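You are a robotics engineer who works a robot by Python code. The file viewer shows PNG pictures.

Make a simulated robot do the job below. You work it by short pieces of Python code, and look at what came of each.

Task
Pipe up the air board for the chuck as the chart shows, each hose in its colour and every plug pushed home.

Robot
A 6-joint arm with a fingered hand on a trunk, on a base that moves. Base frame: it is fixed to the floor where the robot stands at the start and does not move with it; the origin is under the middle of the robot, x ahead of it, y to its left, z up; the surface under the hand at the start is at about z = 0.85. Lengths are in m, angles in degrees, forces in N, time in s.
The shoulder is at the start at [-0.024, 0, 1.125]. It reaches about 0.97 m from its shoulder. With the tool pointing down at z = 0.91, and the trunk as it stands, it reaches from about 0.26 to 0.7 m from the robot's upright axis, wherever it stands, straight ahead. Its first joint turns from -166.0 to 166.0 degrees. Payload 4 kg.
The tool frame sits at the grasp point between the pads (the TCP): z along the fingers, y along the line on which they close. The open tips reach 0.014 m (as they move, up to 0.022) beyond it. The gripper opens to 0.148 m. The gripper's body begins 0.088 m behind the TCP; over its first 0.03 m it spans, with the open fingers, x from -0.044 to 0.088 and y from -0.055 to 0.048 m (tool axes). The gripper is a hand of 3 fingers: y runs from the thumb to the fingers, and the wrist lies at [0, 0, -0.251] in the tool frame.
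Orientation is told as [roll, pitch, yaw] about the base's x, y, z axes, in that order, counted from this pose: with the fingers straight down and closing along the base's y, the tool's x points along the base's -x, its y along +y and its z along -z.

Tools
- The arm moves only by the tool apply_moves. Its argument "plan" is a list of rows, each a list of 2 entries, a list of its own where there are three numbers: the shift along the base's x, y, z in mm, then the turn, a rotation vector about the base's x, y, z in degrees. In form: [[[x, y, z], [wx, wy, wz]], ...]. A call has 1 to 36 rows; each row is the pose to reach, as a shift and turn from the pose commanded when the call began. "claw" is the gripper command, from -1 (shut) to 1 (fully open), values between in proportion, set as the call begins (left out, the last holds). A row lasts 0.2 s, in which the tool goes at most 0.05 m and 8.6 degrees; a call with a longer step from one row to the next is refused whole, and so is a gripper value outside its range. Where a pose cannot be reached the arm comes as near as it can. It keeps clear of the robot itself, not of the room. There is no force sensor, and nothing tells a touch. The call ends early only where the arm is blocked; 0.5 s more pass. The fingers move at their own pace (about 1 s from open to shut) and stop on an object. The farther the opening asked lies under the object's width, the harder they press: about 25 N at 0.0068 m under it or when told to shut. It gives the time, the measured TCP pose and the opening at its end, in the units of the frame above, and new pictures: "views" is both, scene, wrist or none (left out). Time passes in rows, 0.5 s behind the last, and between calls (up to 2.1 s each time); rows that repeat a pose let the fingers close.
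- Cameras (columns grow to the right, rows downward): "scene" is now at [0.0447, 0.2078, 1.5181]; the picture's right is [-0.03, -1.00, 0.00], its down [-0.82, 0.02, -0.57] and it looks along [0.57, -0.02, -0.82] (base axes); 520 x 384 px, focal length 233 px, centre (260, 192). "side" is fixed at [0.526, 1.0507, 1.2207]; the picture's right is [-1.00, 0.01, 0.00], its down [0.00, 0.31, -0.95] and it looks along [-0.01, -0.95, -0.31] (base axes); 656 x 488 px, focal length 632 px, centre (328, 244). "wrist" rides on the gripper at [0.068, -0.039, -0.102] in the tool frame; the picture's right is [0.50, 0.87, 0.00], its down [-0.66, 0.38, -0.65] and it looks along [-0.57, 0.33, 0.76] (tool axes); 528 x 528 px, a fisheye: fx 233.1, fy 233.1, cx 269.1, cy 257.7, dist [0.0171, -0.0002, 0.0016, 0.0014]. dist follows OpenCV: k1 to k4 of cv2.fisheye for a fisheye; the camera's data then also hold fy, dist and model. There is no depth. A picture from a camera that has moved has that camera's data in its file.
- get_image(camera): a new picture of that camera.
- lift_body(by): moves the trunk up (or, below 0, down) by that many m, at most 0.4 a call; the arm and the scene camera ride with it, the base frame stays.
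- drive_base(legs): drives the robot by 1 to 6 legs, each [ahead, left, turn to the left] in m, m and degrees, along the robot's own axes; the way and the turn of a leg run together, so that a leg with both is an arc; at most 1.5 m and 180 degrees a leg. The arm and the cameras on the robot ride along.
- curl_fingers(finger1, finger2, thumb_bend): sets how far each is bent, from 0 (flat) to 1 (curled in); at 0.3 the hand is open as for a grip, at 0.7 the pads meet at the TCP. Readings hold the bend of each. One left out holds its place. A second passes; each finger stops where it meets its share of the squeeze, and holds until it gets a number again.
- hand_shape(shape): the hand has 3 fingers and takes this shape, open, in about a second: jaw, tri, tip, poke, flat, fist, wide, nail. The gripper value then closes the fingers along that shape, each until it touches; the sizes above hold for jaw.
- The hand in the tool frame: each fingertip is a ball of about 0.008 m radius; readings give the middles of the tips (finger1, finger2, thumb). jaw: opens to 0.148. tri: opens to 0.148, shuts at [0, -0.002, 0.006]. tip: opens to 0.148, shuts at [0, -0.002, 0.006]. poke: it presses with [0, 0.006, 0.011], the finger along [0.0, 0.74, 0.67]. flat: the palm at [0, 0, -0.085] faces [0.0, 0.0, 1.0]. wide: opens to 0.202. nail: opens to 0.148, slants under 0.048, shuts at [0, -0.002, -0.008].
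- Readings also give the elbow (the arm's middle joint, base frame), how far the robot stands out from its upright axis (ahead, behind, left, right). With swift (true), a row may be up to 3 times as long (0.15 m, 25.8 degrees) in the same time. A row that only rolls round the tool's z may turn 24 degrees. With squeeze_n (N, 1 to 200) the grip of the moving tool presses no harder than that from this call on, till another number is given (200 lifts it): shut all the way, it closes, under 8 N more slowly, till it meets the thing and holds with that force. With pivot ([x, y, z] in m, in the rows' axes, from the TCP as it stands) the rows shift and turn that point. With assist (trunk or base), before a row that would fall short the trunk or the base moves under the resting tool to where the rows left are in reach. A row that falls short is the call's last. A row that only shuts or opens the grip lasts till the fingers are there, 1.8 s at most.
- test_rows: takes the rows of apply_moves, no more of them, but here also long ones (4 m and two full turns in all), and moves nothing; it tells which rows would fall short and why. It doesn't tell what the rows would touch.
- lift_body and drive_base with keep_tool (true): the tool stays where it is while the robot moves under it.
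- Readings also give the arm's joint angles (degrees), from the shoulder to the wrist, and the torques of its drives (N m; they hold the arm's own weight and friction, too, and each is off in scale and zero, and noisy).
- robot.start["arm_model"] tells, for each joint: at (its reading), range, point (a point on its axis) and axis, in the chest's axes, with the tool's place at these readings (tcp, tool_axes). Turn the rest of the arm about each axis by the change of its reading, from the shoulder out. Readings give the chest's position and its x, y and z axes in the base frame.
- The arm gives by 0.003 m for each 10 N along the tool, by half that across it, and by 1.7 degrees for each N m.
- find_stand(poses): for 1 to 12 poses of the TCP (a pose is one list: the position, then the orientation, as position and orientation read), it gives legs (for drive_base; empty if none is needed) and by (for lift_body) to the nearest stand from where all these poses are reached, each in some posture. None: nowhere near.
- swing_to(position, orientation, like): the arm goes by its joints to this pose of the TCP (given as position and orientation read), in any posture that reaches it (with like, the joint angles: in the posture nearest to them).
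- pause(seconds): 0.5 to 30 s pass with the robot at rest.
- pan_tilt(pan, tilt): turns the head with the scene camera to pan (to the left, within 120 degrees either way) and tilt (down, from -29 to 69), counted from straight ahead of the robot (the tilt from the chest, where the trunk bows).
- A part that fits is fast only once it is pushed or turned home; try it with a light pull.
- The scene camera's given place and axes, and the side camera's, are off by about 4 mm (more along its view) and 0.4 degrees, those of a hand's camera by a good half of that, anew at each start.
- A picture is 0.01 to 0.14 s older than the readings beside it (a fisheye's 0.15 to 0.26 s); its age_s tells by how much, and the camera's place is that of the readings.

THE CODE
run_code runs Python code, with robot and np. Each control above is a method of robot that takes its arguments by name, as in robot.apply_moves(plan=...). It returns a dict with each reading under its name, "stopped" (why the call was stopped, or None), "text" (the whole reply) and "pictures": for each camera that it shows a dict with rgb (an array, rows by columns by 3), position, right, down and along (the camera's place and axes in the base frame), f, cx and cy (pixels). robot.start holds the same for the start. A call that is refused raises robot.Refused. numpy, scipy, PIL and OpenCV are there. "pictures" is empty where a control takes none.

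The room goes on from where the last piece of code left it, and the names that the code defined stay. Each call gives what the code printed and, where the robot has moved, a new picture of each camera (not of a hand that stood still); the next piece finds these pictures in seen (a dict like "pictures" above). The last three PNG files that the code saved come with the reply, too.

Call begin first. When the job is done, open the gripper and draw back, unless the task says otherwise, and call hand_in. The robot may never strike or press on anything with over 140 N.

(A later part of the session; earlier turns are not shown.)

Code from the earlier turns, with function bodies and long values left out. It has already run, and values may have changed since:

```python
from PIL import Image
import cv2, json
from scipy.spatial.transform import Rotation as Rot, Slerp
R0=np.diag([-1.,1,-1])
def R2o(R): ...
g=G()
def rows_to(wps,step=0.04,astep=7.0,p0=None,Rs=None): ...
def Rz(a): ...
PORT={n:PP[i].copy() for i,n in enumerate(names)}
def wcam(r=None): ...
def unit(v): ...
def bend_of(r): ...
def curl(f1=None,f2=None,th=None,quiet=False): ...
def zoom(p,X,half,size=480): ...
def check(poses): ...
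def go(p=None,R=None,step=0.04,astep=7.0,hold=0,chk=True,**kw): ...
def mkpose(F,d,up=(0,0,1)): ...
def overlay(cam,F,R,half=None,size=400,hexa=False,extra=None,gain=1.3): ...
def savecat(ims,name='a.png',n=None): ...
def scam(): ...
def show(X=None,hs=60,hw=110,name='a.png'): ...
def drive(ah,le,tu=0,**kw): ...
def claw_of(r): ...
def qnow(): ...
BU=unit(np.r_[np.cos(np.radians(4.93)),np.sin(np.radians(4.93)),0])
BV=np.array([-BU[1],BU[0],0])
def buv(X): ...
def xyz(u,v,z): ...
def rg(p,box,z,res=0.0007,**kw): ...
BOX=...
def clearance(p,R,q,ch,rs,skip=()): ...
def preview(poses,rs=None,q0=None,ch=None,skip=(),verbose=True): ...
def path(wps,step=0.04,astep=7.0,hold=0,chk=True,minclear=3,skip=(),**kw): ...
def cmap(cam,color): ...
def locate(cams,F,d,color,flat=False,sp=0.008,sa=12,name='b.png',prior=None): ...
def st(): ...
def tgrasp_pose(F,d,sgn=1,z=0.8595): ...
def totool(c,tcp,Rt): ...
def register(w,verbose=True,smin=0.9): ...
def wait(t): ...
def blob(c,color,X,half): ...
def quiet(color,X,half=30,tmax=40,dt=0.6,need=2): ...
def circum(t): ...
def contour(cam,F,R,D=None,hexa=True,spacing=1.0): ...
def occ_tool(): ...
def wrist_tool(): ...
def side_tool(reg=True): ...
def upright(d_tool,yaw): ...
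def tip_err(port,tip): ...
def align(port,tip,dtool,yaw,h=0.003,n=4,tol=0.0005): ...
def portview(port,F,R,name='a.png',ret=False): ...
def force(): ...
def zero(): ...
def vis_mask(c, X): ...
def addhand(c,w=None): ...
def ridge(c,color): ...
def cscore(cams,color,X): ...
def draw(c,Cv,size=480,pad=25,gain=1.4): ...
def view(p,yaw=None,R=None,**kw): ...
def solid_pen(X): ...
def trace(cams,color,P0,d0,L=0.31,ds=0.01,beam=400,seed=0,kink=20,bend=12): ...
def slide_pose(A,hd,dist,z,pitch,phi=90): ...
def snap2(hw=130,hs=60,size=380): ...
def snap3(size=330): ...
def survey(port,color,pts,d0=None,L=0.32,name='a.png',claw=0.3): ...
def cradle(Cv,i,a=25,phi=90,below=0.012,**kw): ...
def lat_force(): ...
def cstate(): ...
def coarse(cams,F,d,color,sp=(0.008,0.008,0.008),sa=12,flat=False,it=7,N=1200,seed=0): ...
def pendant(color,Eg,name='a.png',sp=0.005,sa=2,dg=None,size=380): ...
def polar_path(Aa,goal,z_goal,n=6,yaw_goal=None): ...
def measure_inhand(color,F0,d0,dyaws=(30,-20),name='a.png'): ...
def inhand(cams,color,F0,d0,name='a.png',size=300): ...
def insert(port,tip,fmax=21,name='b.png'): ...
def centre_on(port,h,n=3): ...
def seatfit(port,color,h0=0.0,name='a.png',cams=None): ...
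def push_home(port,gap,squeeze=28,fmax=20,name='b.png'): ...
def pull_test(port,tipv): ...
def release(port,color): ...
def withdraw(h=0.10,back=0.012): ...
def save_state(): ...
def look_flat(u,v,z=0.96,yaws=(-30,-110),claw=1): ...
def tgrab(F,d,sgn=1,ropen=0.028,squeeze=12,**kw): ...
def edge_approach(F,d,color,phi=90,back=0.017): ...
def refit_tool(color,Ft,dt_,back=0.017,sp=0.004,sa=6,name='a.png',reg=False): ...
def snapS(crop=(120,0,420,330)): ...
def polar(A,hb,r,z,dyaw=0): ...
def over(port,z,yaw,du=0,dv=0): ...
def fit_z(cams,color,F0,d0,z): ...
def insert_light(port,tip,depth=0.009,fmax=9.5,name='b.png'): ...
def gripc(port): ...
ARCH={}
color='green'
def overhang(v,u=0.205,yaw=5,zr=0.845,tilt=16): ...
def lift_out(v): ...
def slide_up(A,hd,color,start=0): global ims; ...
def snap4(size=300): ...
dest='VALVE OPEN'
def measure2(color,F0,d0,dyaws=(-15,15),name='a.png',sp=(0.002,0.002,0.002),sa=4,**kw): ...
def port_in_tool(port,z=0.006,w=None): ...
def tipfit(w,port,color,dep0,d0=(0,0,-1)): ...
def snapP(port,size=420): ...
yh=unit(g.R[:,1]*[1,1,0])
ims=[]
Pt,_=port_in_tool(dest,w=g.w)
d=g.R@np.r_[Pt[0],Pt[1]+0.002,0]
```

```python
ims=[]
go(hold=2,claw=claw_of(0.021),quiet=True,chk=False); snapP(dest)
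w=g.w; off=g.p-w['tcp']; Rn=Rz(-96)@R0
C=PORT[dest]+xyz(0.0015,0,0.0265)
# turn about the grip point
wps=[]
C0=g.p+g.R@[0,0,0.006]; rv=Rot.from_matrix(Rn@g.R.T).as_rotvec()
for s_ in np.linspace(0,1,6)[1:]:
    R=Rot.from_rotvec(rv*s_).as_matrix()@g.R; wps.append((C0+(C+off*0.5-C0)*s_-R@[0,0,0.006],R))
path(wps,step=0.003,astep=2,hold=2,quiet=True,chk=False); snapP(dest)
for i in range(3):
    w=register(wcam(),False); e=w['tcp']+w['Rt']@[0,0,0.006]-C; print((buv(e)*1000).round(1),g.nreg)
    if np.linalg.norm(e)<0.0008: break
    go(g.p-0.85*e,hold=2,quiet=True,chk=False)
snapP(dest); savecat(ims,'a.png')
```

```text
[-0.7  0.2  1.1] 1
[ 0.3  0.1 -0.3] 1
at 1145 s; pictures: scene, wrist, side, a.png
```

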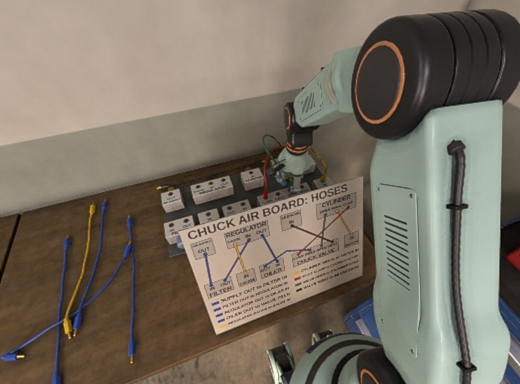

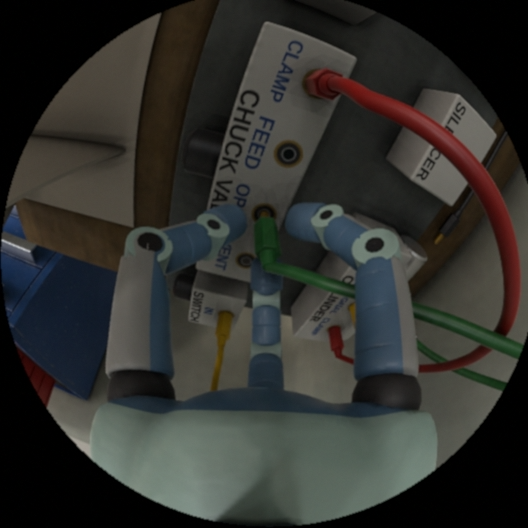

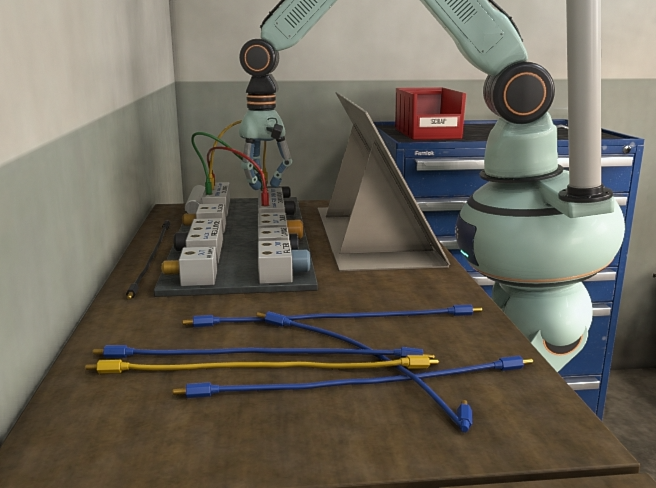

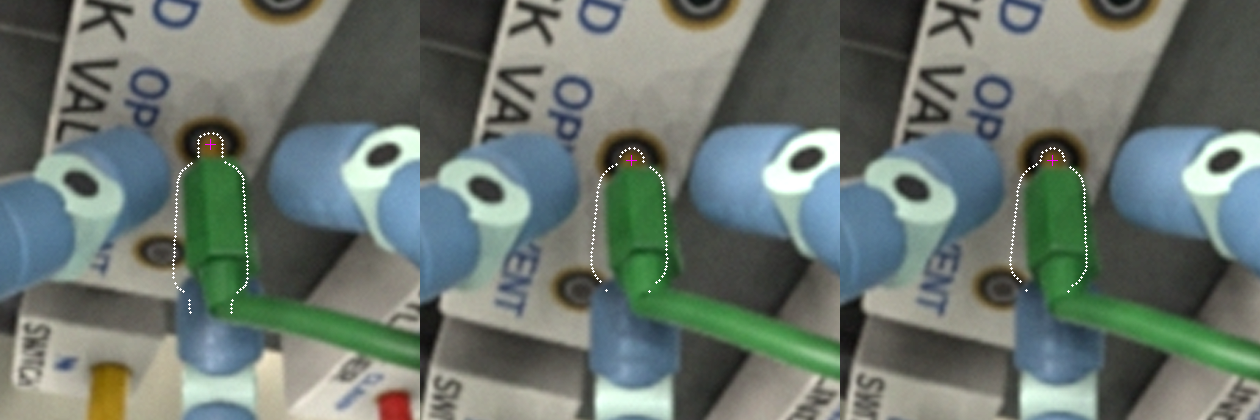

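```python
def firm_push(port,close=True,emin=0.0115,fmax=20,name='b.png'):
    global ims; ims=[]
    def sn(): ims.append(np.clip(zoom(g.w,g.w['tcp']+g.w['Rt']@[0,0,0.012],40,190)*2,0,255).astype(np.uint8))
    if close: go(hold=5,claw=-1,squeeze_n=25,quiet=True,chk=False); cstate()
    zero()
    for k in range(3):
        e=gripc(port); print((buv(e)*1000).round(1),'%.0f N'%force()); sn()
        if np.hypot(*e[:2])<0.0007 or k==2: break
        go(g.p-0.9*e*[1,1,0],hold=2,quiet=True,chk=False)
    log=[]; e0=e[2]
    for k in range(16):
        go(g.p+[0,0,-0.002]-(0.4*e*[1,1,0] if np.hypot(*e[:2])>0.001 else 0),hold=1,quiet=True,chk=False); e=gripc(port); f=force(); log.append('%.1f/%.0fN(%.1f,%.1f)'%(e[2]*1000,f,*(buv(e)[:2]*1000)))
        if k%2==1: sn()
        if f>fmax or e[2]<emin: break
    sn(); print(' '.join(log)); cstate(); savecat(ims[:1]+ims[-6:],name)
    return g.w['Rt'].T@(PORT[port]+[0,0,-0.0156]-g.w['tcp'])
tipv=firm_push(dest)
```

```text
tips [[7.2, 4.2, 4.9], [-10.9, 7.5, 6.4], [0.8, -12.5, 5.0]] centre [-3.2 -1.4] R 11.8 angles [ 28. 131. -70.]
[-0.2 -2.8 26.6] -0 N
[ 0.7 -1.4 26.6] 0 N
[-0.1 -1.5 26.3] -0 N
26.0/2N(0.1,-1.2) 22.9/4N(0.3,-0.6) 22.6/5N(0.5,0.4) 20.0/6N(0.3,0.3) 18.7/8N(-0.3,0.2) 17.9/11N(0.7,1.1) 17.6/13N(0.4,1.1) 14.6/11N(0.9,0.1) 13.0/13N(0.5,0.2) 12.6/17N(0.3,0.5) 12.5/20N(0.4,0.4)
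tips [[8.2, 3.2, 5.0], [-10.6, 8.2, 5.2], [0.5, -11.9, 4.7]] centre [-2.9 -0.7] R 11.7 angles [ 19. 131. -73.]
at 1155 s; pictures: scene, wrist, side, b.png
```

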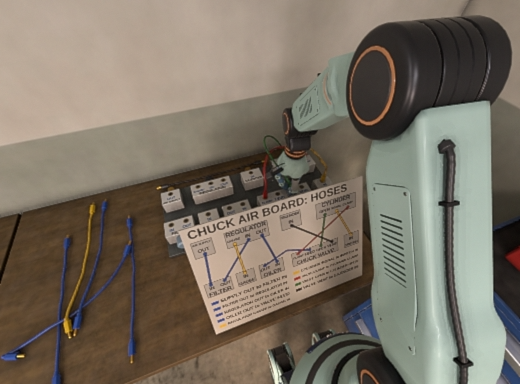

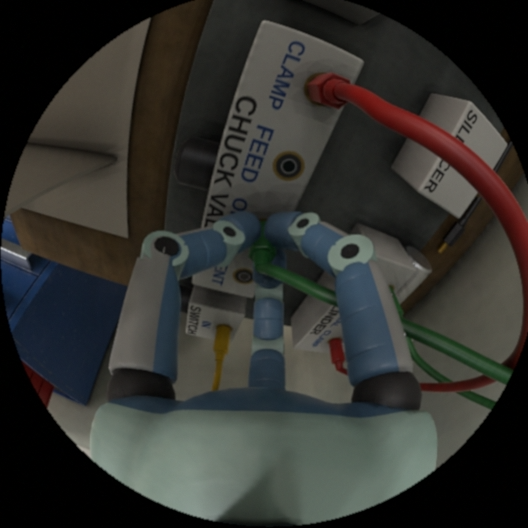

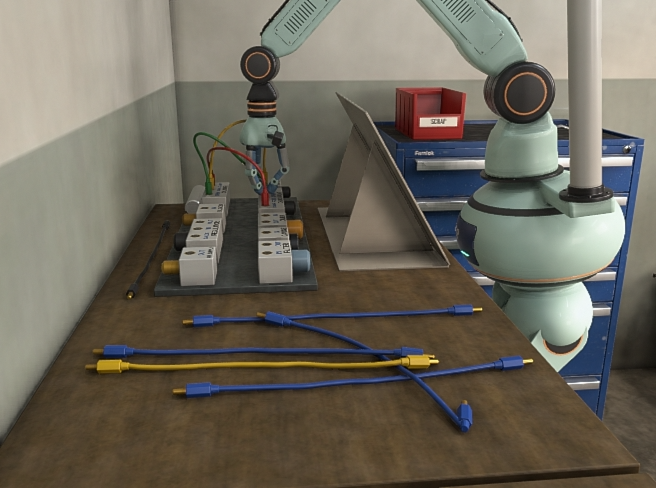

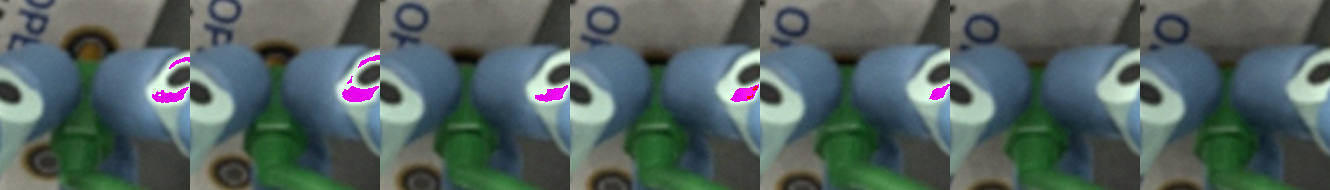

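```python
pull_test(dest,tipv)
gap=release(dest,color); ims=[]
withdraw(h=0.16,back=0.016); wait(1); snapS(); save_state()
c1=view(xyz(0.60,-0.30,1.14),-100); c2=view(xyz(0.68,-0.36,1.15),-30); c3=view(xyz(0.68,-0.24,1.15),-170)
savecat([np.clip(c['rgb']*1.5,0,255).astype(np.uint8)[:330,50:480] for c in (c1,c2,c3)],'b.png')
```

```text
pull and re-press 15.2/12N 14.7/3N 15.1/-1N 13.6/-10N 13.4/-4N 13.7/3N 15.0/11N 15.2/14N
VALVE OPEN gap -4.8 mm tilt [ 1.2 -2.7]
at 1175 s; pictures: scene, wrist, side, a.png, b.png
```

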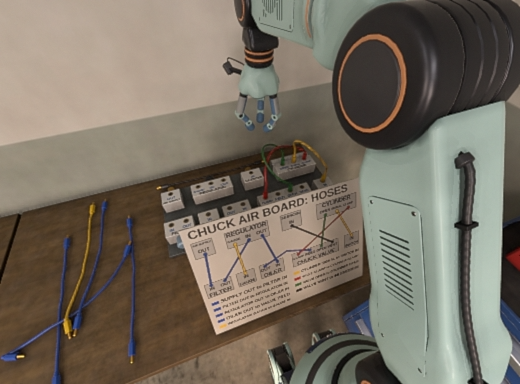

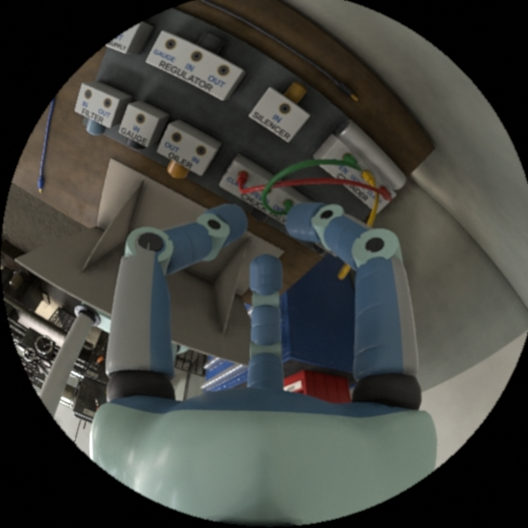

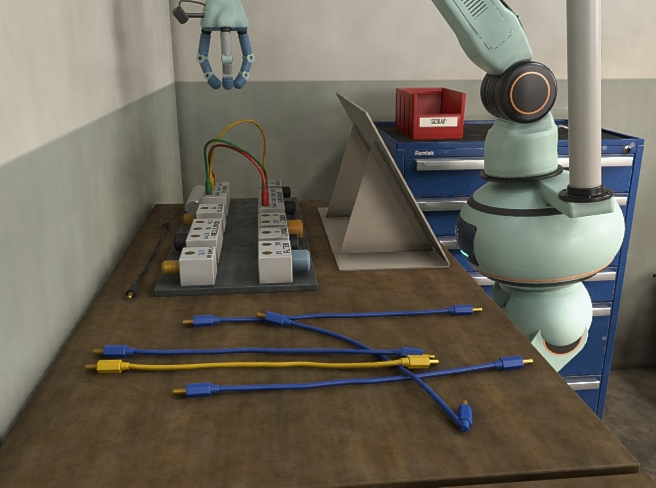

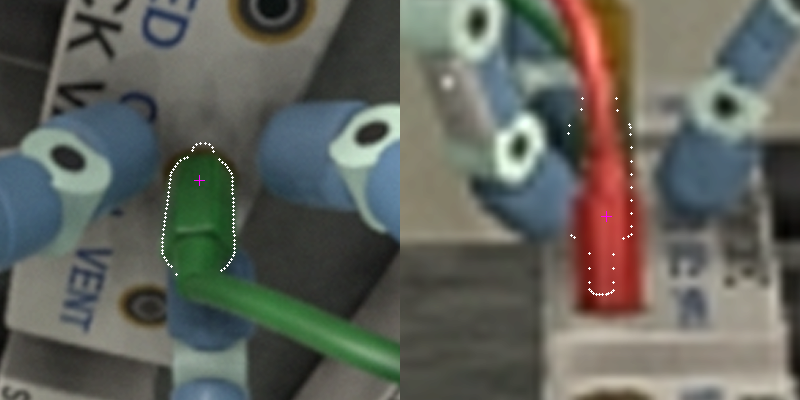

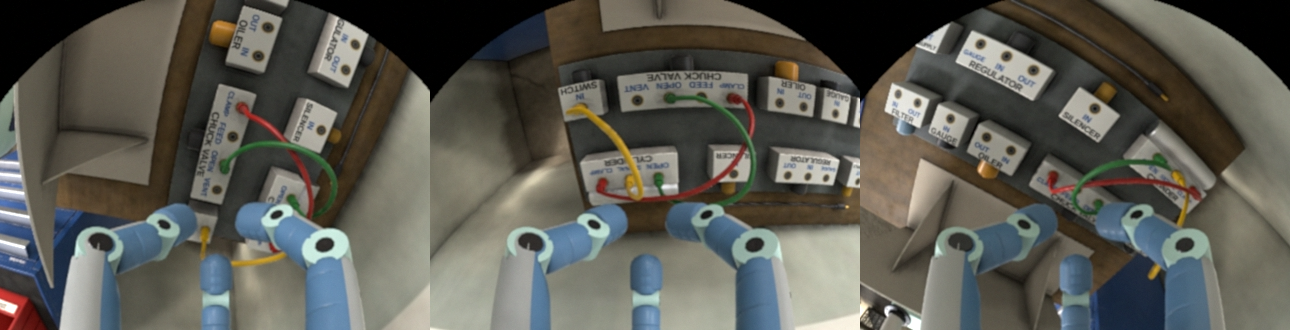

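```python
cs=addhand(scam()); cams=[c1,c2,c3,cs]
ARCH['red']=trace(cams,'red',PORT['VALVE CLAMP']+[0,0,.034],[0,0,1],L=0.32)
ARCH['green']=trace(cams,'green',PORT['VALVE OPEN']+[0,0,.034],[0,0,1],L=0.32)
ARCH['yellow']=trace(cams,'yellow',PORT['SWITCH IN']+[0,0,.034],[0,0,1],L=0.32)
for k,Cv in ARCH.items(): print(k,(buv(Cv)[::2]*1000).round(0).astype(int).tolist())
savecat([draw(c,np.vstack(list(ARCH.values())),340) for c in cams],'a.png')
c4=view(xyz(0.72,-0.05,1.06),-200,claw=1)
a=rg(c4,(0.68,0.90,-0.40,0.16),0.857); (a if isinstance(a,Image.Image) else Image.fromarray(a)).save('b.png')
```

```text
red [[616, -239, 941], [619, -241, 961], [626, -243, 979], [638, -246, 994], [652, -253, 1007], [668, -262, 1015], [683, -274, 1020], [696, -288, 1021], [708, -304, 1019], [717, -321, 1015], [724, -338, 1007], [728, -356, 999], [733, -374, 991], [736, -390, 980], [738, -405, 967], [739, -419, 952], [738, -433, 938]]
yellow [[616, -450, 941], [614, -442, 959], [612, -433, 976], [612, -425, 995], [614, -417, 1013], [619, -408, 1030], [627, -397, 1044], [641, -386, 1053], [658, -377, 1056], [677, -372, 1052], [694, -371, 1043], [707, -372, 1028], [717, -376, 1011], [725, -377, 993], [731, -377, 974], [734, -378, 954], [736, -381, 935]]
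green [[616, -327, 941], [614, -313, 955], [616, -298, 967], [623, -283, 979], [631, -271, 992], [643, -262, 1006], [658, -256, 1017], [675, -254, 1027], [694, -258, 1033], [710, -269, 1034], [722, -283, 1029], [731, -298, 1019], [737, -313, 1008], [739, -327, 994], [738, -338, 977], [737, -345, 959], [735, -352, 940]]
at 1177 s; pictures: scene, wrist, side, a.png, b.png
```

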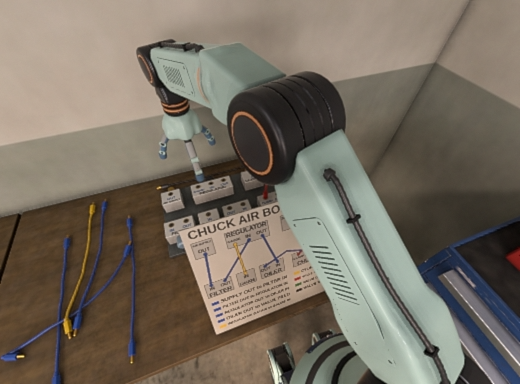

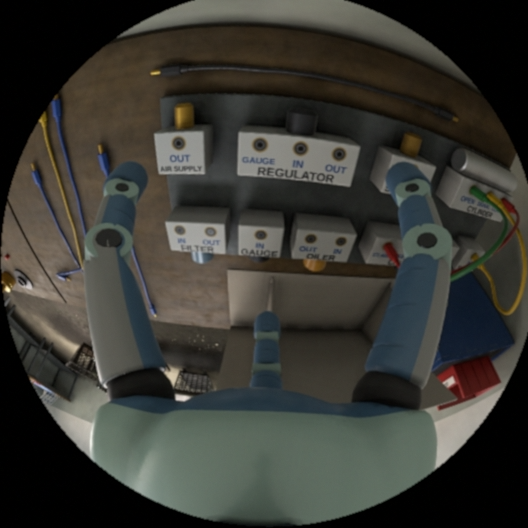

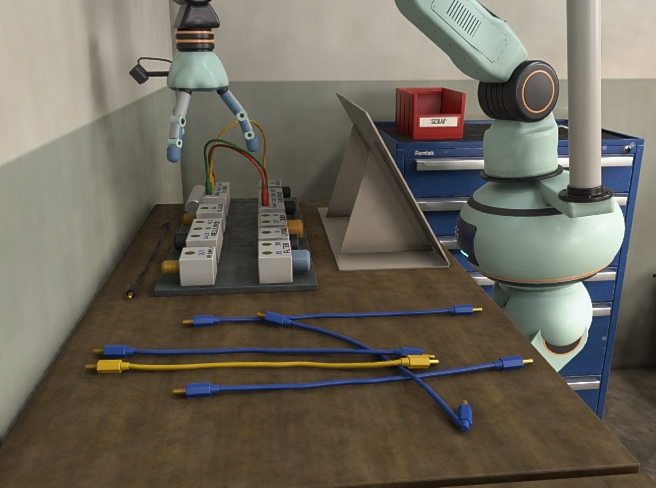

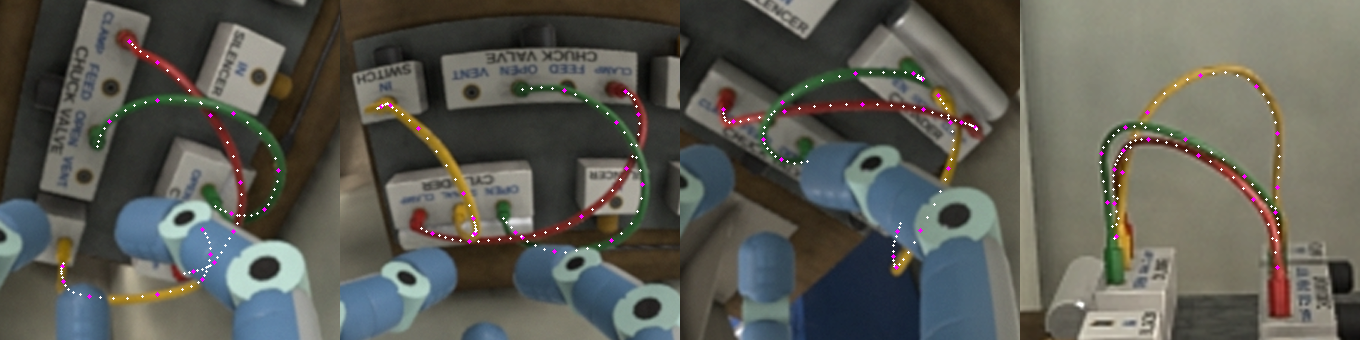

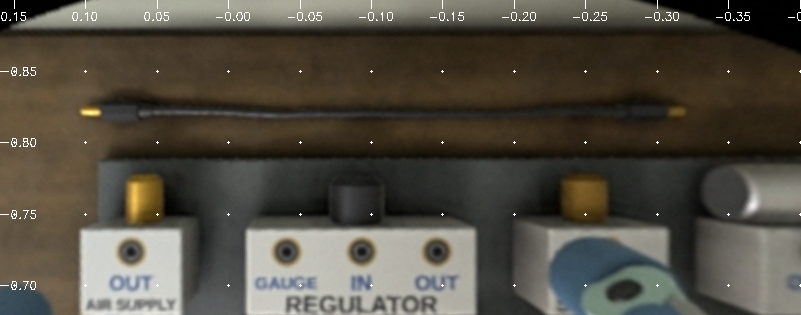

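```python
color='black'
go(xyz(0.66,-0.06,1.12),Rz(-120)@R0,quiet=True,claw=0.3)
go(xyz(0.64,-0.08,1.14),Rz(-85)@R0,quiet=True)
drive(-0.011,0.28); print(buv(g.p), g.last['stands out'])
ca=view(xyz(0.76,0.12,0.98),-110,claw=0.6); cb=view(xyz(0.75,0.15,0.97),-165)
Fp,Rp=locate([ca,cb],xyz(0.822,0.089,.858),BV,color,flat=True); print(buv(Rp[:,0]))
```

```text
base [0.1413, 0.036, -0.2] chest [0.0877, 0.0342, 1.1279] tcp [0.6346, 0.2516, 1.1398] None
[0.6539 0.1961 1.1398] [0.546, 0.278, 0.35, 0.26]
fit F [0.8124 0.1574 0.8582] d [-0.0824  0.9966  0.0005] n [81, 52] med px 0.13 
  coarse score 1.20 uv [0.823  0.087  0.8582]
[0.0036 1.     0.0005]
at 1189 s; pictures: scene, wrist, side, b.png
```

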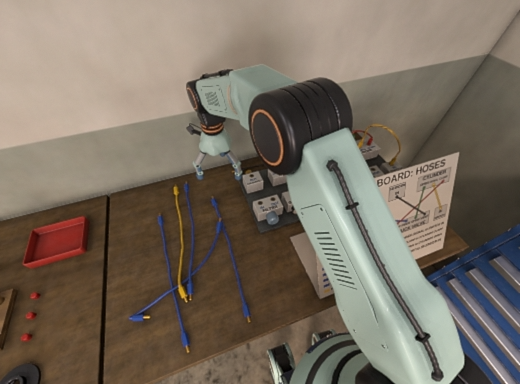

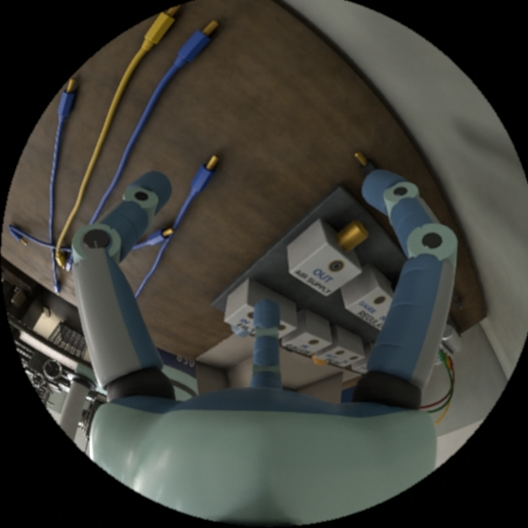

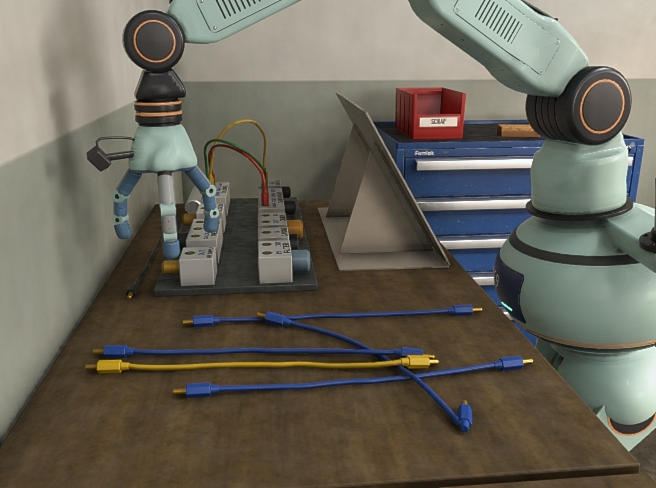

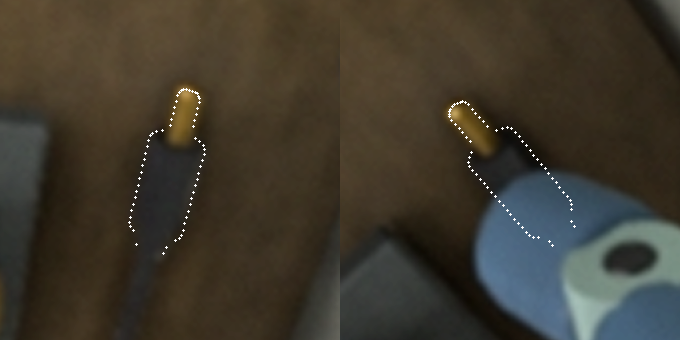

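```python
pg,Rg=tgrasp_pose(Fp,Rp[:,0],1); Cg=pg+Rg@[0,-0.004,0.006]; print(R2o(Rg))
for lean in (0,4,7,10,13):
    Rl=Rot.from_rotvec(-np.radians(lean)*BV).as_matrix()@Rg; pl=Cg-Rl@[0,-0.004,0.006]
    print(lean,(buv(Rl[:,2])).round(2),preview(rows_to([(pl+[0,0,0.06],Rl),(pl,Rl)]),[0.022]*3,verbose=False)['clear'],clearance(pl,Rl,None,None,[0.022]*3)[:4],check([(pl+[0,0,0.06],Rl),(pl,Rl)])[0])
```

```text
[  0.       0.     -85.2752]
0 [ 0.  0. -1.] [(-1.3, 'wall', 'wrist', 11), (-0.5, 'table', 'f1', 13), (-0.1, 'supply', 'th', 13)] [(-0.5, 'table', 'f1'), (-0.1, 'supply', 'th'), (5.2, 'board', 'th'), (10.1, 'wall', 'palm')] True
4 [ 0.07  0.   -1.  ] [(-2.8, 'supply', 'th', 13), (-1.8, 'table', 'th', 13), (2.9, 'board', 'th', 13)] [(-2.8, 'supply', 'th'), (-1.8, 'table', 'th'), (2.9, 'board', 'th'), (18.6, 'wall', 'f1')] True
7 [ 0.12 -0.   -0.99] [(-4.7, 'supply', 'th', 13), (-2.7, 'table', 'th', 13), (1.2, 'board', 'th', 13)] [(-4.7, 'supply', 'th'), (-2.7, 'table', 'th'), (1.2, 'board', 'th'), (20.9, 'wall', 'f1')] True
10 [ 0.17 -0.   -0.98] [(-6.5, 'supply', 'th', 13), (-3.6, 'table', 'th', 13), (-0.4, 'board', 'th', 13)] [(-6.5, 'supply', 'th'), (-3.6, 'table', 'th'), (-0.4, 'board', 'th'), (23.2, 'wall', 'f1')] True
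13 [ 0.22  0.   -0.97] [(-9.4, 'supply', 'th', 13), (-4.5, 'table', 'th', 13), (-2.0, 'board', 'th', 13)] [(-9.4, 'supply', 'th'), (-4.5, 'table', 'th'), (-2.0, 'board', 'th'), (25.6, 'wall', 'f1')] True
at 1189 s; pictures: scene, wrist, side
```

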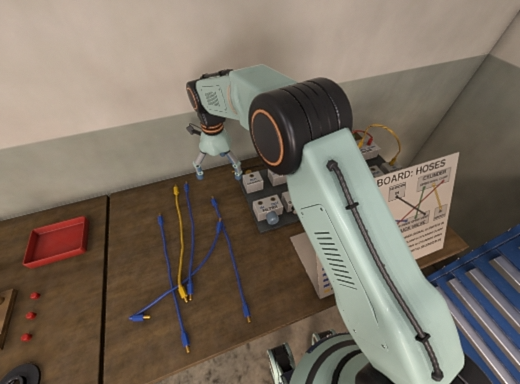

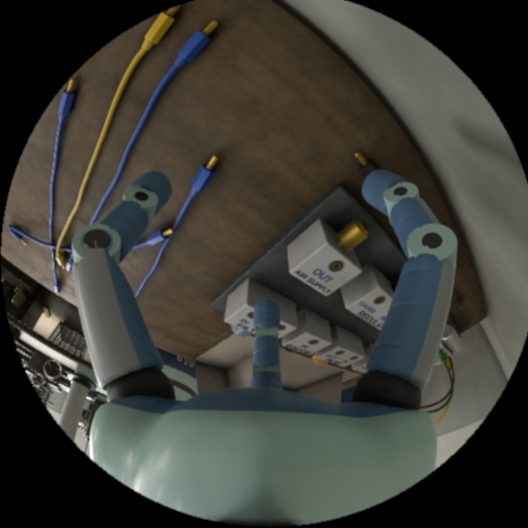

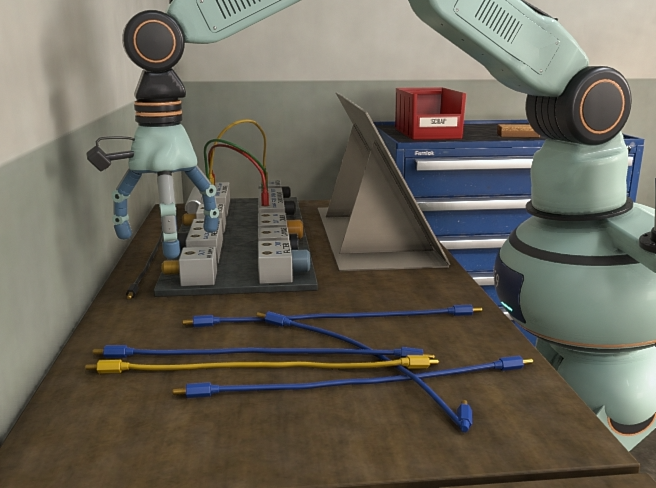

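```python
BOX['supply']=(0.699,0.753,0.019,0.079,0.85,0.9068); BOX['supfit']=(0.75,0.772,0.036,0.062,0.872,0.898)
Rl=Rot.from_rotvec(-np.radians(3.5)*BV).as_matrix()@Rg; pl=Cg+[0,0,0.001]-Rl@[0,-0.004,0.006]
go(xyz(0.76,0.13,0.98),Rz(-95)@R0,quiet=True,claw=claw_of(0.022)); 
print(clearance(pl,Rl,None,None,[0.022]*3)[:4])
go(pl+[0,0,0.075],Rl,step=0.015,astep=3,quiet=True,hold=1); 
go(pl+[0,0,0.014],Rl,step=0.01,hold=2,quiet=True); print(buv(np.array(g.last['position'])-pl)*1000); show(name='a.png',hs=50,hw=120)
```

```text
[(-0.6, 'table', 'th'), (2.5, 'supfit', 'th'), (4.0, 'board', 'th'), (14.5, 'supply', 'th')]
[ 1.3783  1.0322 13.367 ]
at 1195 s; pictures: scene, wrist, side, a.png
```

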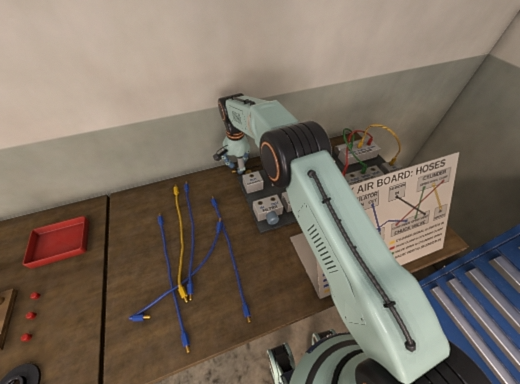

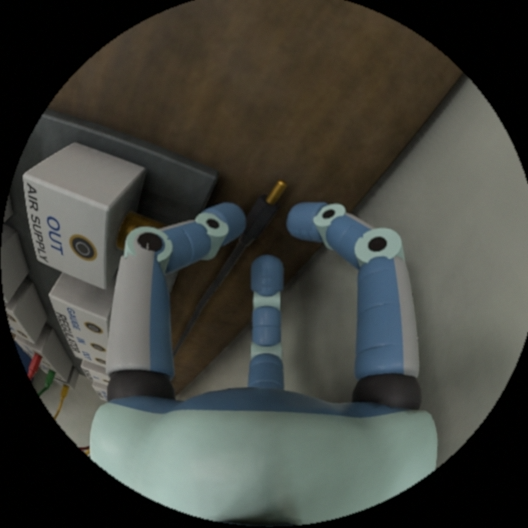

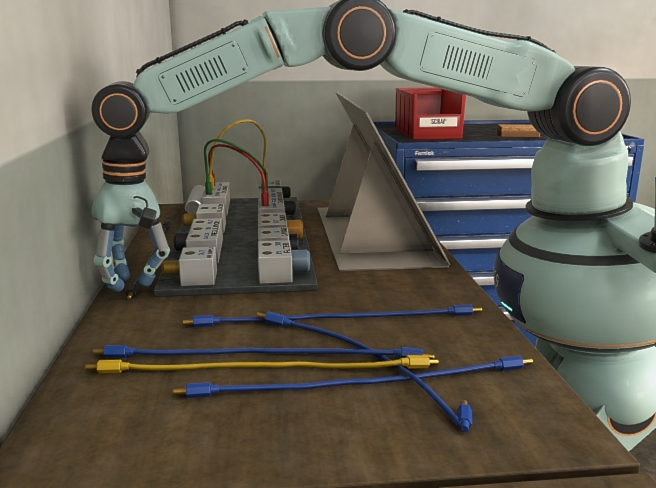

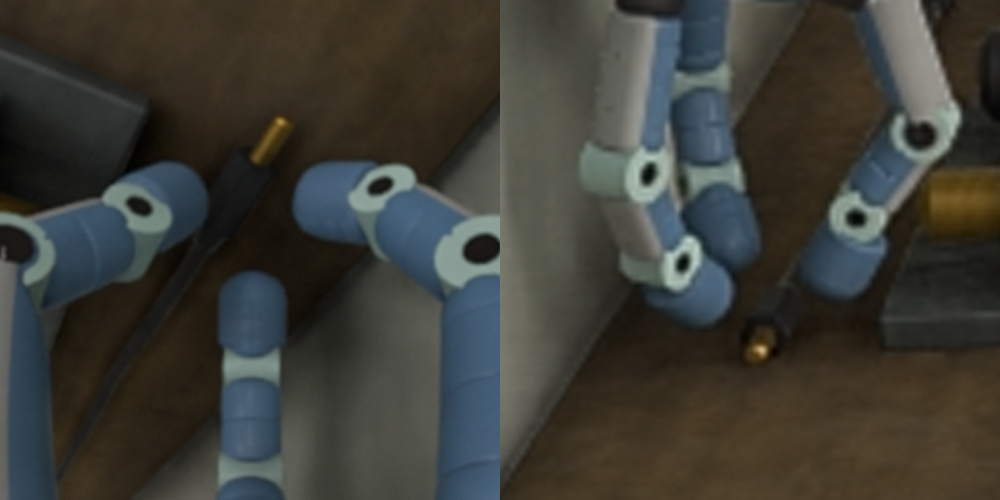

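```python
ims=[]
pl2=pl-xyz(0.0005,0.001,0)
go(pl2,Rl,step=0.004,hold=1,chk=False,quiet=True); go(pl2,Rl,hold=5,chk=False,claw=-1,squeeze_n=12,quiet=True); st()
go(pl2+[0,0,0.012],Rl,step=0.006,chk=False,quiet=True); st()
if g.last['opening']<0.008: raise RuntimeError('not held')
z=g.p[2]
wps=[(xyz(0.812,0.12,z),Rz(2)@Rl),(xyz(0.80,0.15,z),Rz(25)@Rl),(xyz(0.77,0.168,z),Rz(-25)@R0),(xyz(0.73,0.162,z),Rz(0)@R0),(xyz(0.68,0.15,z),Rz(5)@R0)]
path(wps,step=0.01,astep=5,quiet=True,minclear=0); st()
```

```text
tips(tool) [[11.2, 7.4, 4.9], [-12.0, 8.0, 5.8], [0.4, -15.2, 5.6]] open 0.0151 tq [-0.61, -25.84, 0.35, -5.83, 0.22, 0.04, 0.04]
tips(tool) [[11.2, 7.4, 4.9], [-11.3, 6.4, 5.4], [0.4, -13.9, 5.5]] open 0.0152 tq [-0.06, -26.63, 0.48, -6.89, 0.13, 0.08, -0.03]
tips(tool) [[10.1, 7.7, 5.0], [-6.4, 3.7, 3.3], [-0.2, -10.1, 4.0]] open 0.0124 tq [-0.66, -22.68, 0.35, -5.61, 0.07, 0.18, 0.07]
at 1205 s; pictures: scene, wrist, side
```

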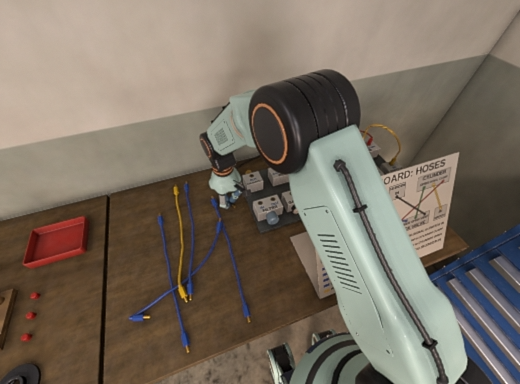

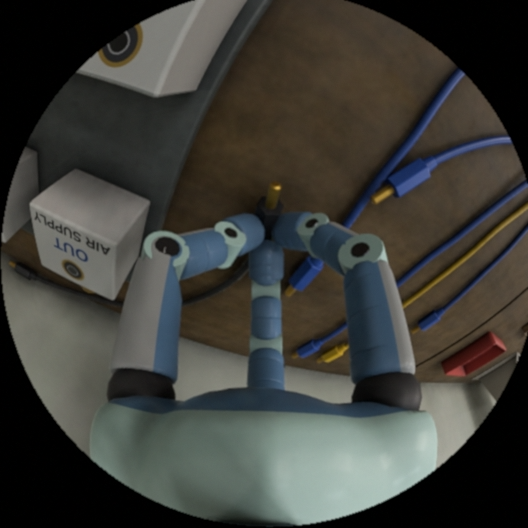

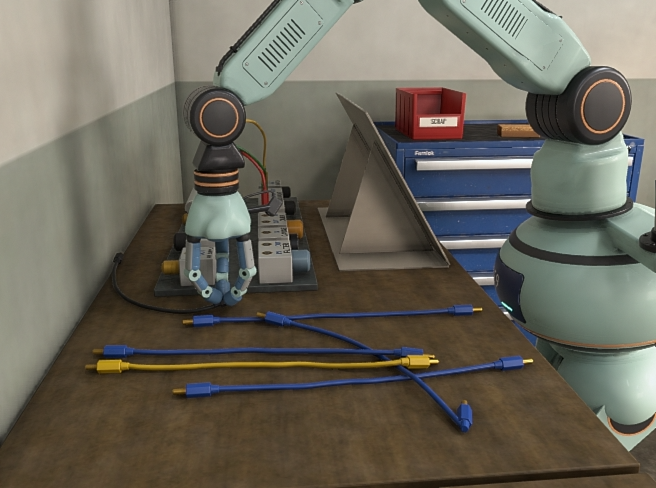

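```python
ims=[]
go(xyz(0.58,0.15,z),None,step=0.01,quiet=True,minclear=0); st(); snapS((80,150,480,400))
go(xyz(0.47,0.15,z),None,step=0.01,quiet=True,minclear=0); st(); snapS((80,150,480,400))
savecat(ims,'a.png')
```

```text
tips(tool) [[10.1, 7.7, 5.0], [-6.4, 3.7, 3.3], [-0.2, -10.1, 4.0]] open 0.0124 tq [-0.66, -18.34, 0.48, -4.82, 0.19, 0.1, -0.02]
tips(tool) [[10.1, 7.7, 5.0], [-6.4, 3.7, 3.3], [-0.2, -10.1, 4.0]] open 0.0124 tq [-0.65, -14.63, 0.59, -3.33, 0.17, 0.22, -0.05]
at 1210 s; pictures: scene, wrist, side, a.png
```

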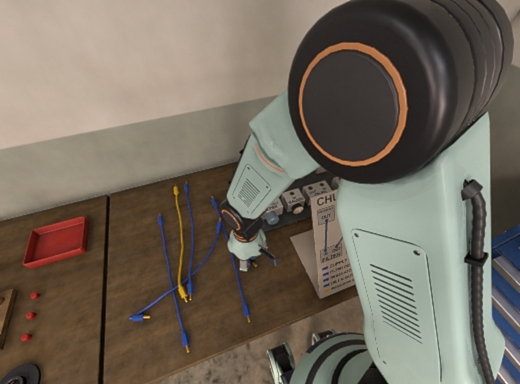

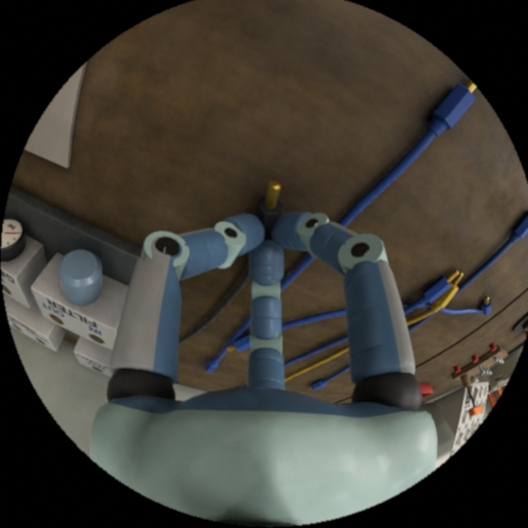

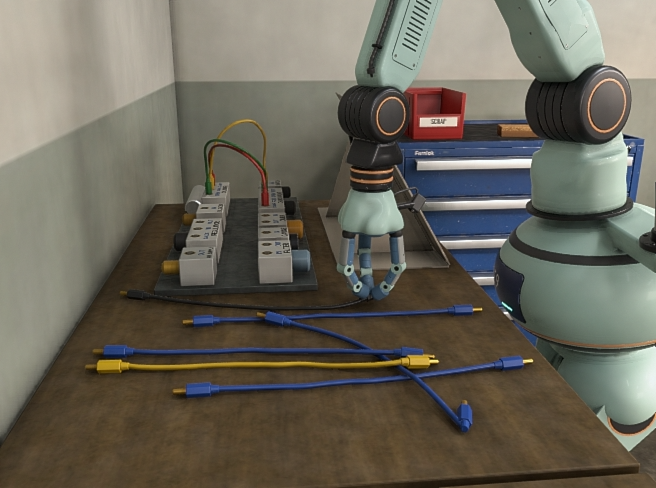

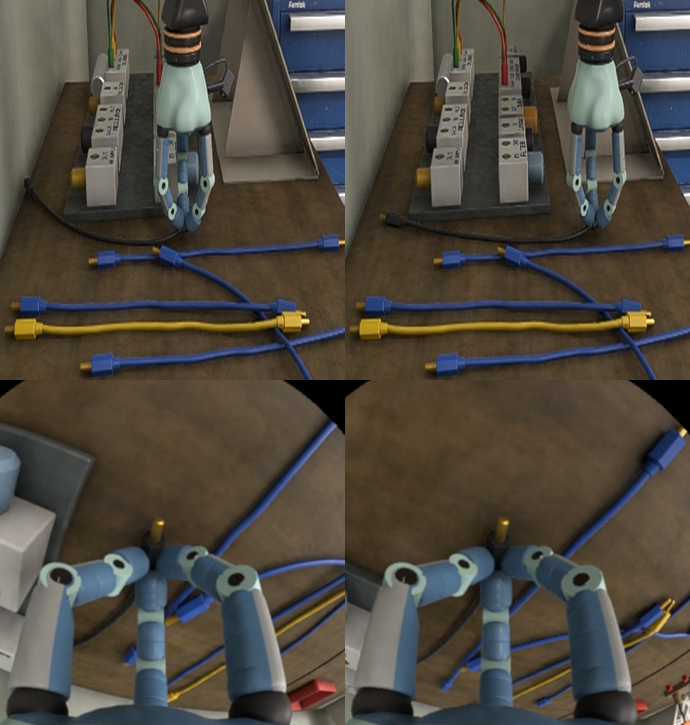

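```python
go(np.r_[g.p[:2],0.870],step=0.005,hold=1,chk=False,quiet=True)
go(hold=3,claw=claw_of(0.023),chk=False,quiet=True)
go(g.p+[0,0,0.09],step=0.015,chk=False,quiet=True)
go(xyz(0.45,0.185,0.98),Rz(-30)@R0,quiet=True,claw=0.5)
drive(-0.082,-0.35,keep_tool=True); print(buv(g.p),g.last['joint angles'])
cams=look_flat(0.445,0.17,claw=0.5)
Fp,Rp=locate(cams,xyz(0.452,0.147,.858),-BU,color,flat=True,sp=0.01,sa=20); print(buv(Rp[:,0]))
```

```text
base [0.0582, -0.3141, -0.3] chest [0.0063, -0.3159, 1.1281] tcp [0.435, 0.2224, 0.9788] None
[0.4525 0.1842 0.9788] [-54.9, 51.2, 0.0, 53.1, -6.7, 71.5, -3.7]
fit F [0.4356 0.1888 0.8579] d [-0.9826 -0.1858  0.0023] n [98, 100] med px 0.3 
  coarse score 1.27 uv [0.4502 0.1506 0.8579]
[-0.9949 -0.1007  0.0023]
at 1228 s; pictures: scene, wrist, side, b.png
```

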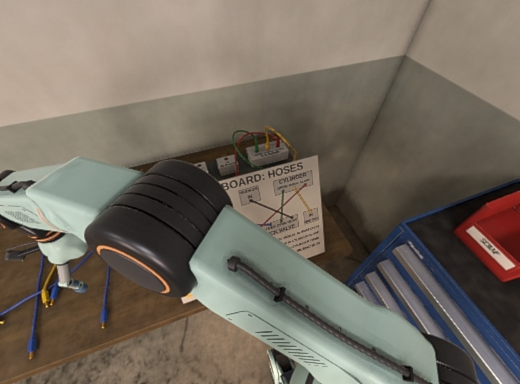

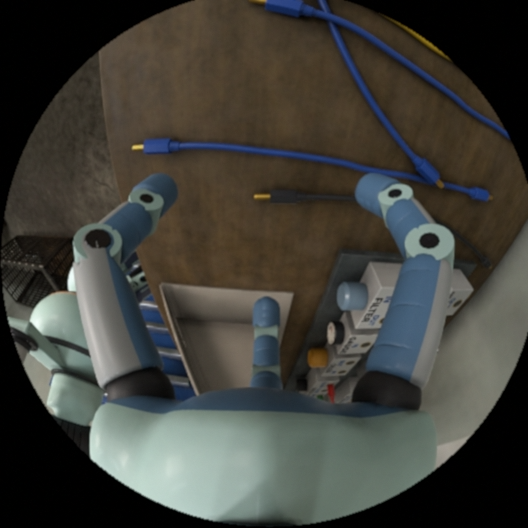

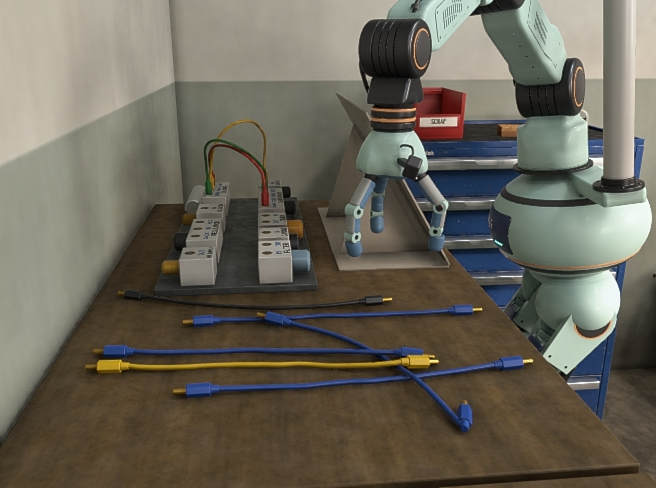

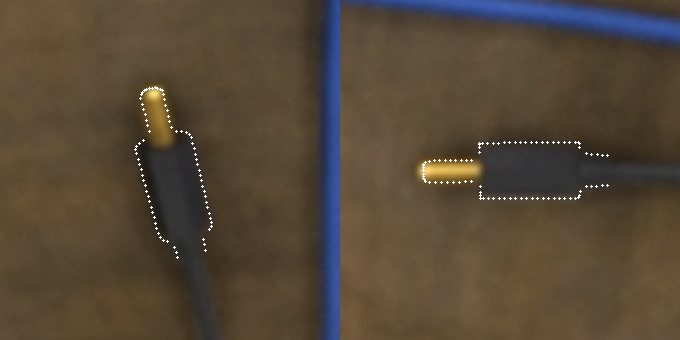

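```python
go(hold=2,claw=claw_of(0.026),quiet=True,chk=False)
tgrab(Fp,Rp[:,0],ropen=0.026)
vv=0.148
cams=overhang(vv,u=0.208)
Fe,Re=locate(cams,xyz(.197,vv+0.005,.82),-BU*.88+[0,0,-.47],color,sp=.014,sa=15); print(buv(Re[:,0]),np.degrees(np.arcsin(-Re[2,0])))
```

```text
tips(tool) [[9.7, 7.1, 4.0], [-9.5, 6.8, 3.6], [0.3, -16.7, 5.5]] open 0.0167 tq [-2.07, -25.1, 0.53, -5.8, 0.14, 0.03, 0.03]
tips(tool) [[9.7, 7.1, 4.0], [-9.5, 6.8, 3.6], [0.2, -16.1, 6.2]] open 0.0157 tq [-2.14, -25.6, 0.2, -6.3, 0.11, 0.1, -0.02]
tips(tool) [[9.7, 7.1, 4.0], [-9.5, 6.8, 3.6], [0.2, -16.1, 6.2]] open 0.0156 tq [-1.99, -19.86, 0.23, -5.13, 0.17, 0.14, -0.01]
fit F [0.1913 0.1637 0.8177] d [-0.8027 -0.0268 -0.5958] n [54, 22, 18] med px 0.14 
  coarse score 0.53 uv [0.2047 0.1466 0.8177]
[-0.802   0.0423 -0.5958] 36.57088181281829
at 1252 s; pictures: scene, wrist, side, b.png
```

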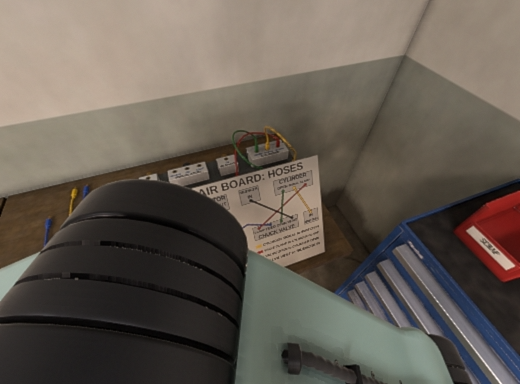

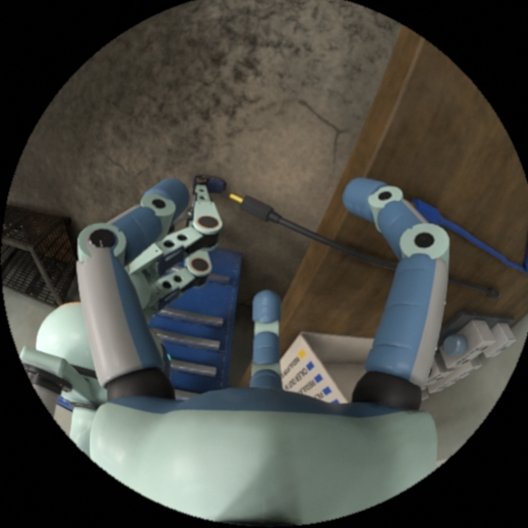

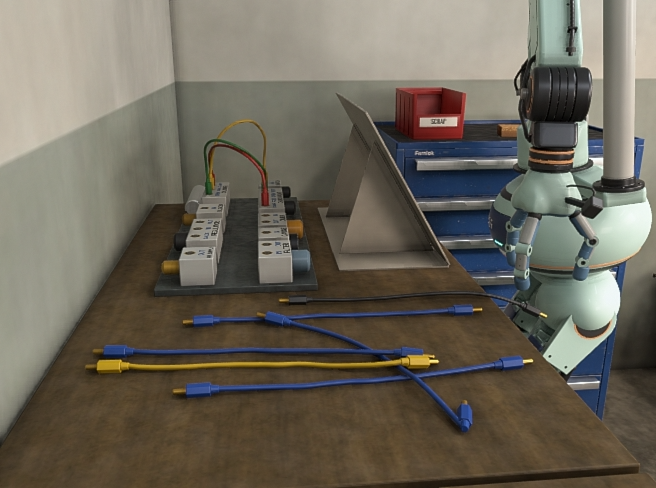

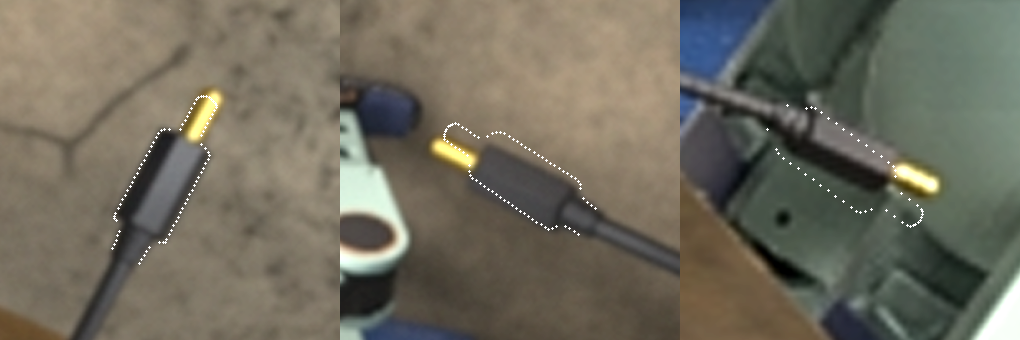

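```python
_cmap0=cmap
BLK=dict(v=115,pinwide=True)
def cmap(cam,color):
    key='cm2_'+color
    if color not in('black','pin') or (color=='pin' and not BLK['pinwide']): return _cmap0(cam,color)
    if key in cam: return cam[key]
    im=cv2.GaussianBlur(cam['rgb'].astype(np.float32),(0,0),0.5); R_,G_,B_=im[...,0],im[...,1],im[...,2]; V=im.max(-1)
    sg=lambda x:1/(1+np.exp(-np.clip(x,-30,30)))
    if color=='black': m=sg((BLK['v']-V)/8)*sg((0.10-(R_-B_)/(V+8))/0.025)*sg((0.16-(B_-R_)/(V+8))/0.03)*sg((0.035-(G_-0.5*(R_+B_))/(V+8))/0.015)
    else:
        hsv=cv2.cvtColor(cam['rgb'].astype(np.float32)/255,cv2.COLOR_RGB2HSV); H,Sa=hsv[...,0],hsv[...,1]
        m=np.maximum(_cmap0(cam,'pin'),sg((14-np.abs(H-45))/2)*sg((Sa-0.33)/0.04)*sg((V-175)/10))
    cam[key]=m.astype(np.float32); return cam[key]
Fe,Re=locate(cams,xyz(.203,vv,.825),-BU*.92+[0,0,-.40],color,sp=.005,sa=6); print(buv(Re[:,0]),np.degrees(np.arcsin(-Re[2,0])))
savecat([zoom(dict(c,rgb=(np.dstack([cmap(c,'pin'),cmap(c,'black'),cmap(c,'black')])*255).astype(np.uint8)),Fe,60 if k<2 else 30,300) for k,c in enumerate(cams)],'a.png')
```

```text
fit F [0.1889 0.1623 0.8235] d [-0.9033 -0.0717 -0.423 ] n [116, 101, 45] med px 0.26 
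  coarse score 1.46 uv [0.2021 0.1455 0.8235]
[-0.9061  0.0062 -0.423 ] 25.025056882922446
at 1252 s; pictures: b.png, a.png
```

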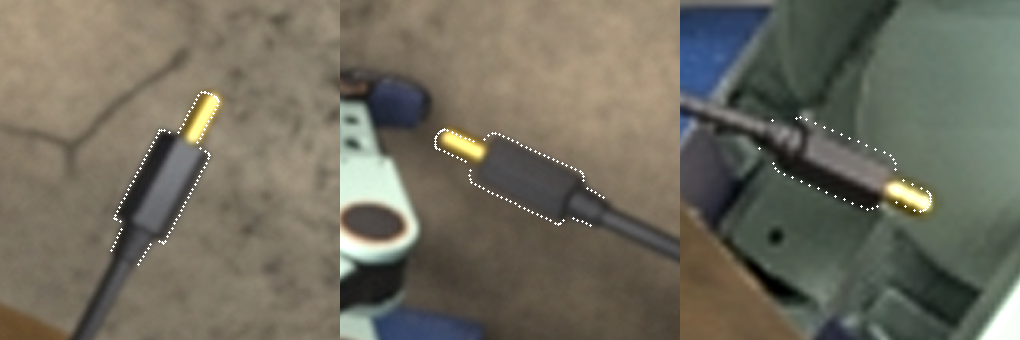

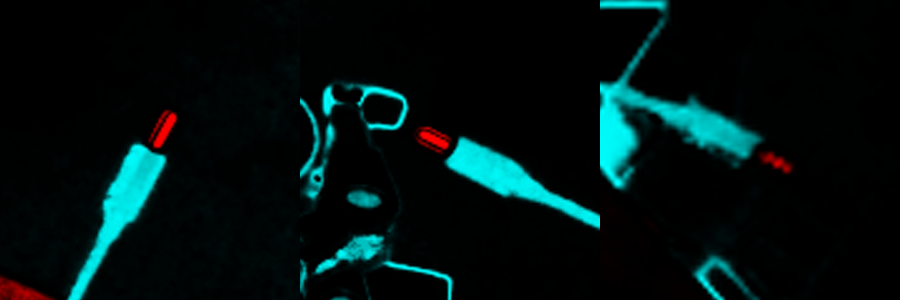

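```python
e,F2,R2=edge_approach(Fe,Re[:,0],color)
print(R2[:,0],F2)
```

```text
a 28 (3.6, 'table', 'f1')
fit F [-0.0026 -0.0047  0.023 ] d [-0.0048 -0.4621  0.8868] n [98, 25] med px 0.41 
  coarse score 1.17 uv [-0.0029 -0.0044  0.023 ]
grip point off by [-2.5  3.2  2. ] by readings [-1.2  1.  -1. ]
[-0.0048 -0.4621  0.8868] [-0.0026 -0.0047  0.023 ]
at 1257 s; pictures: scene, wrist, side, a.png
```

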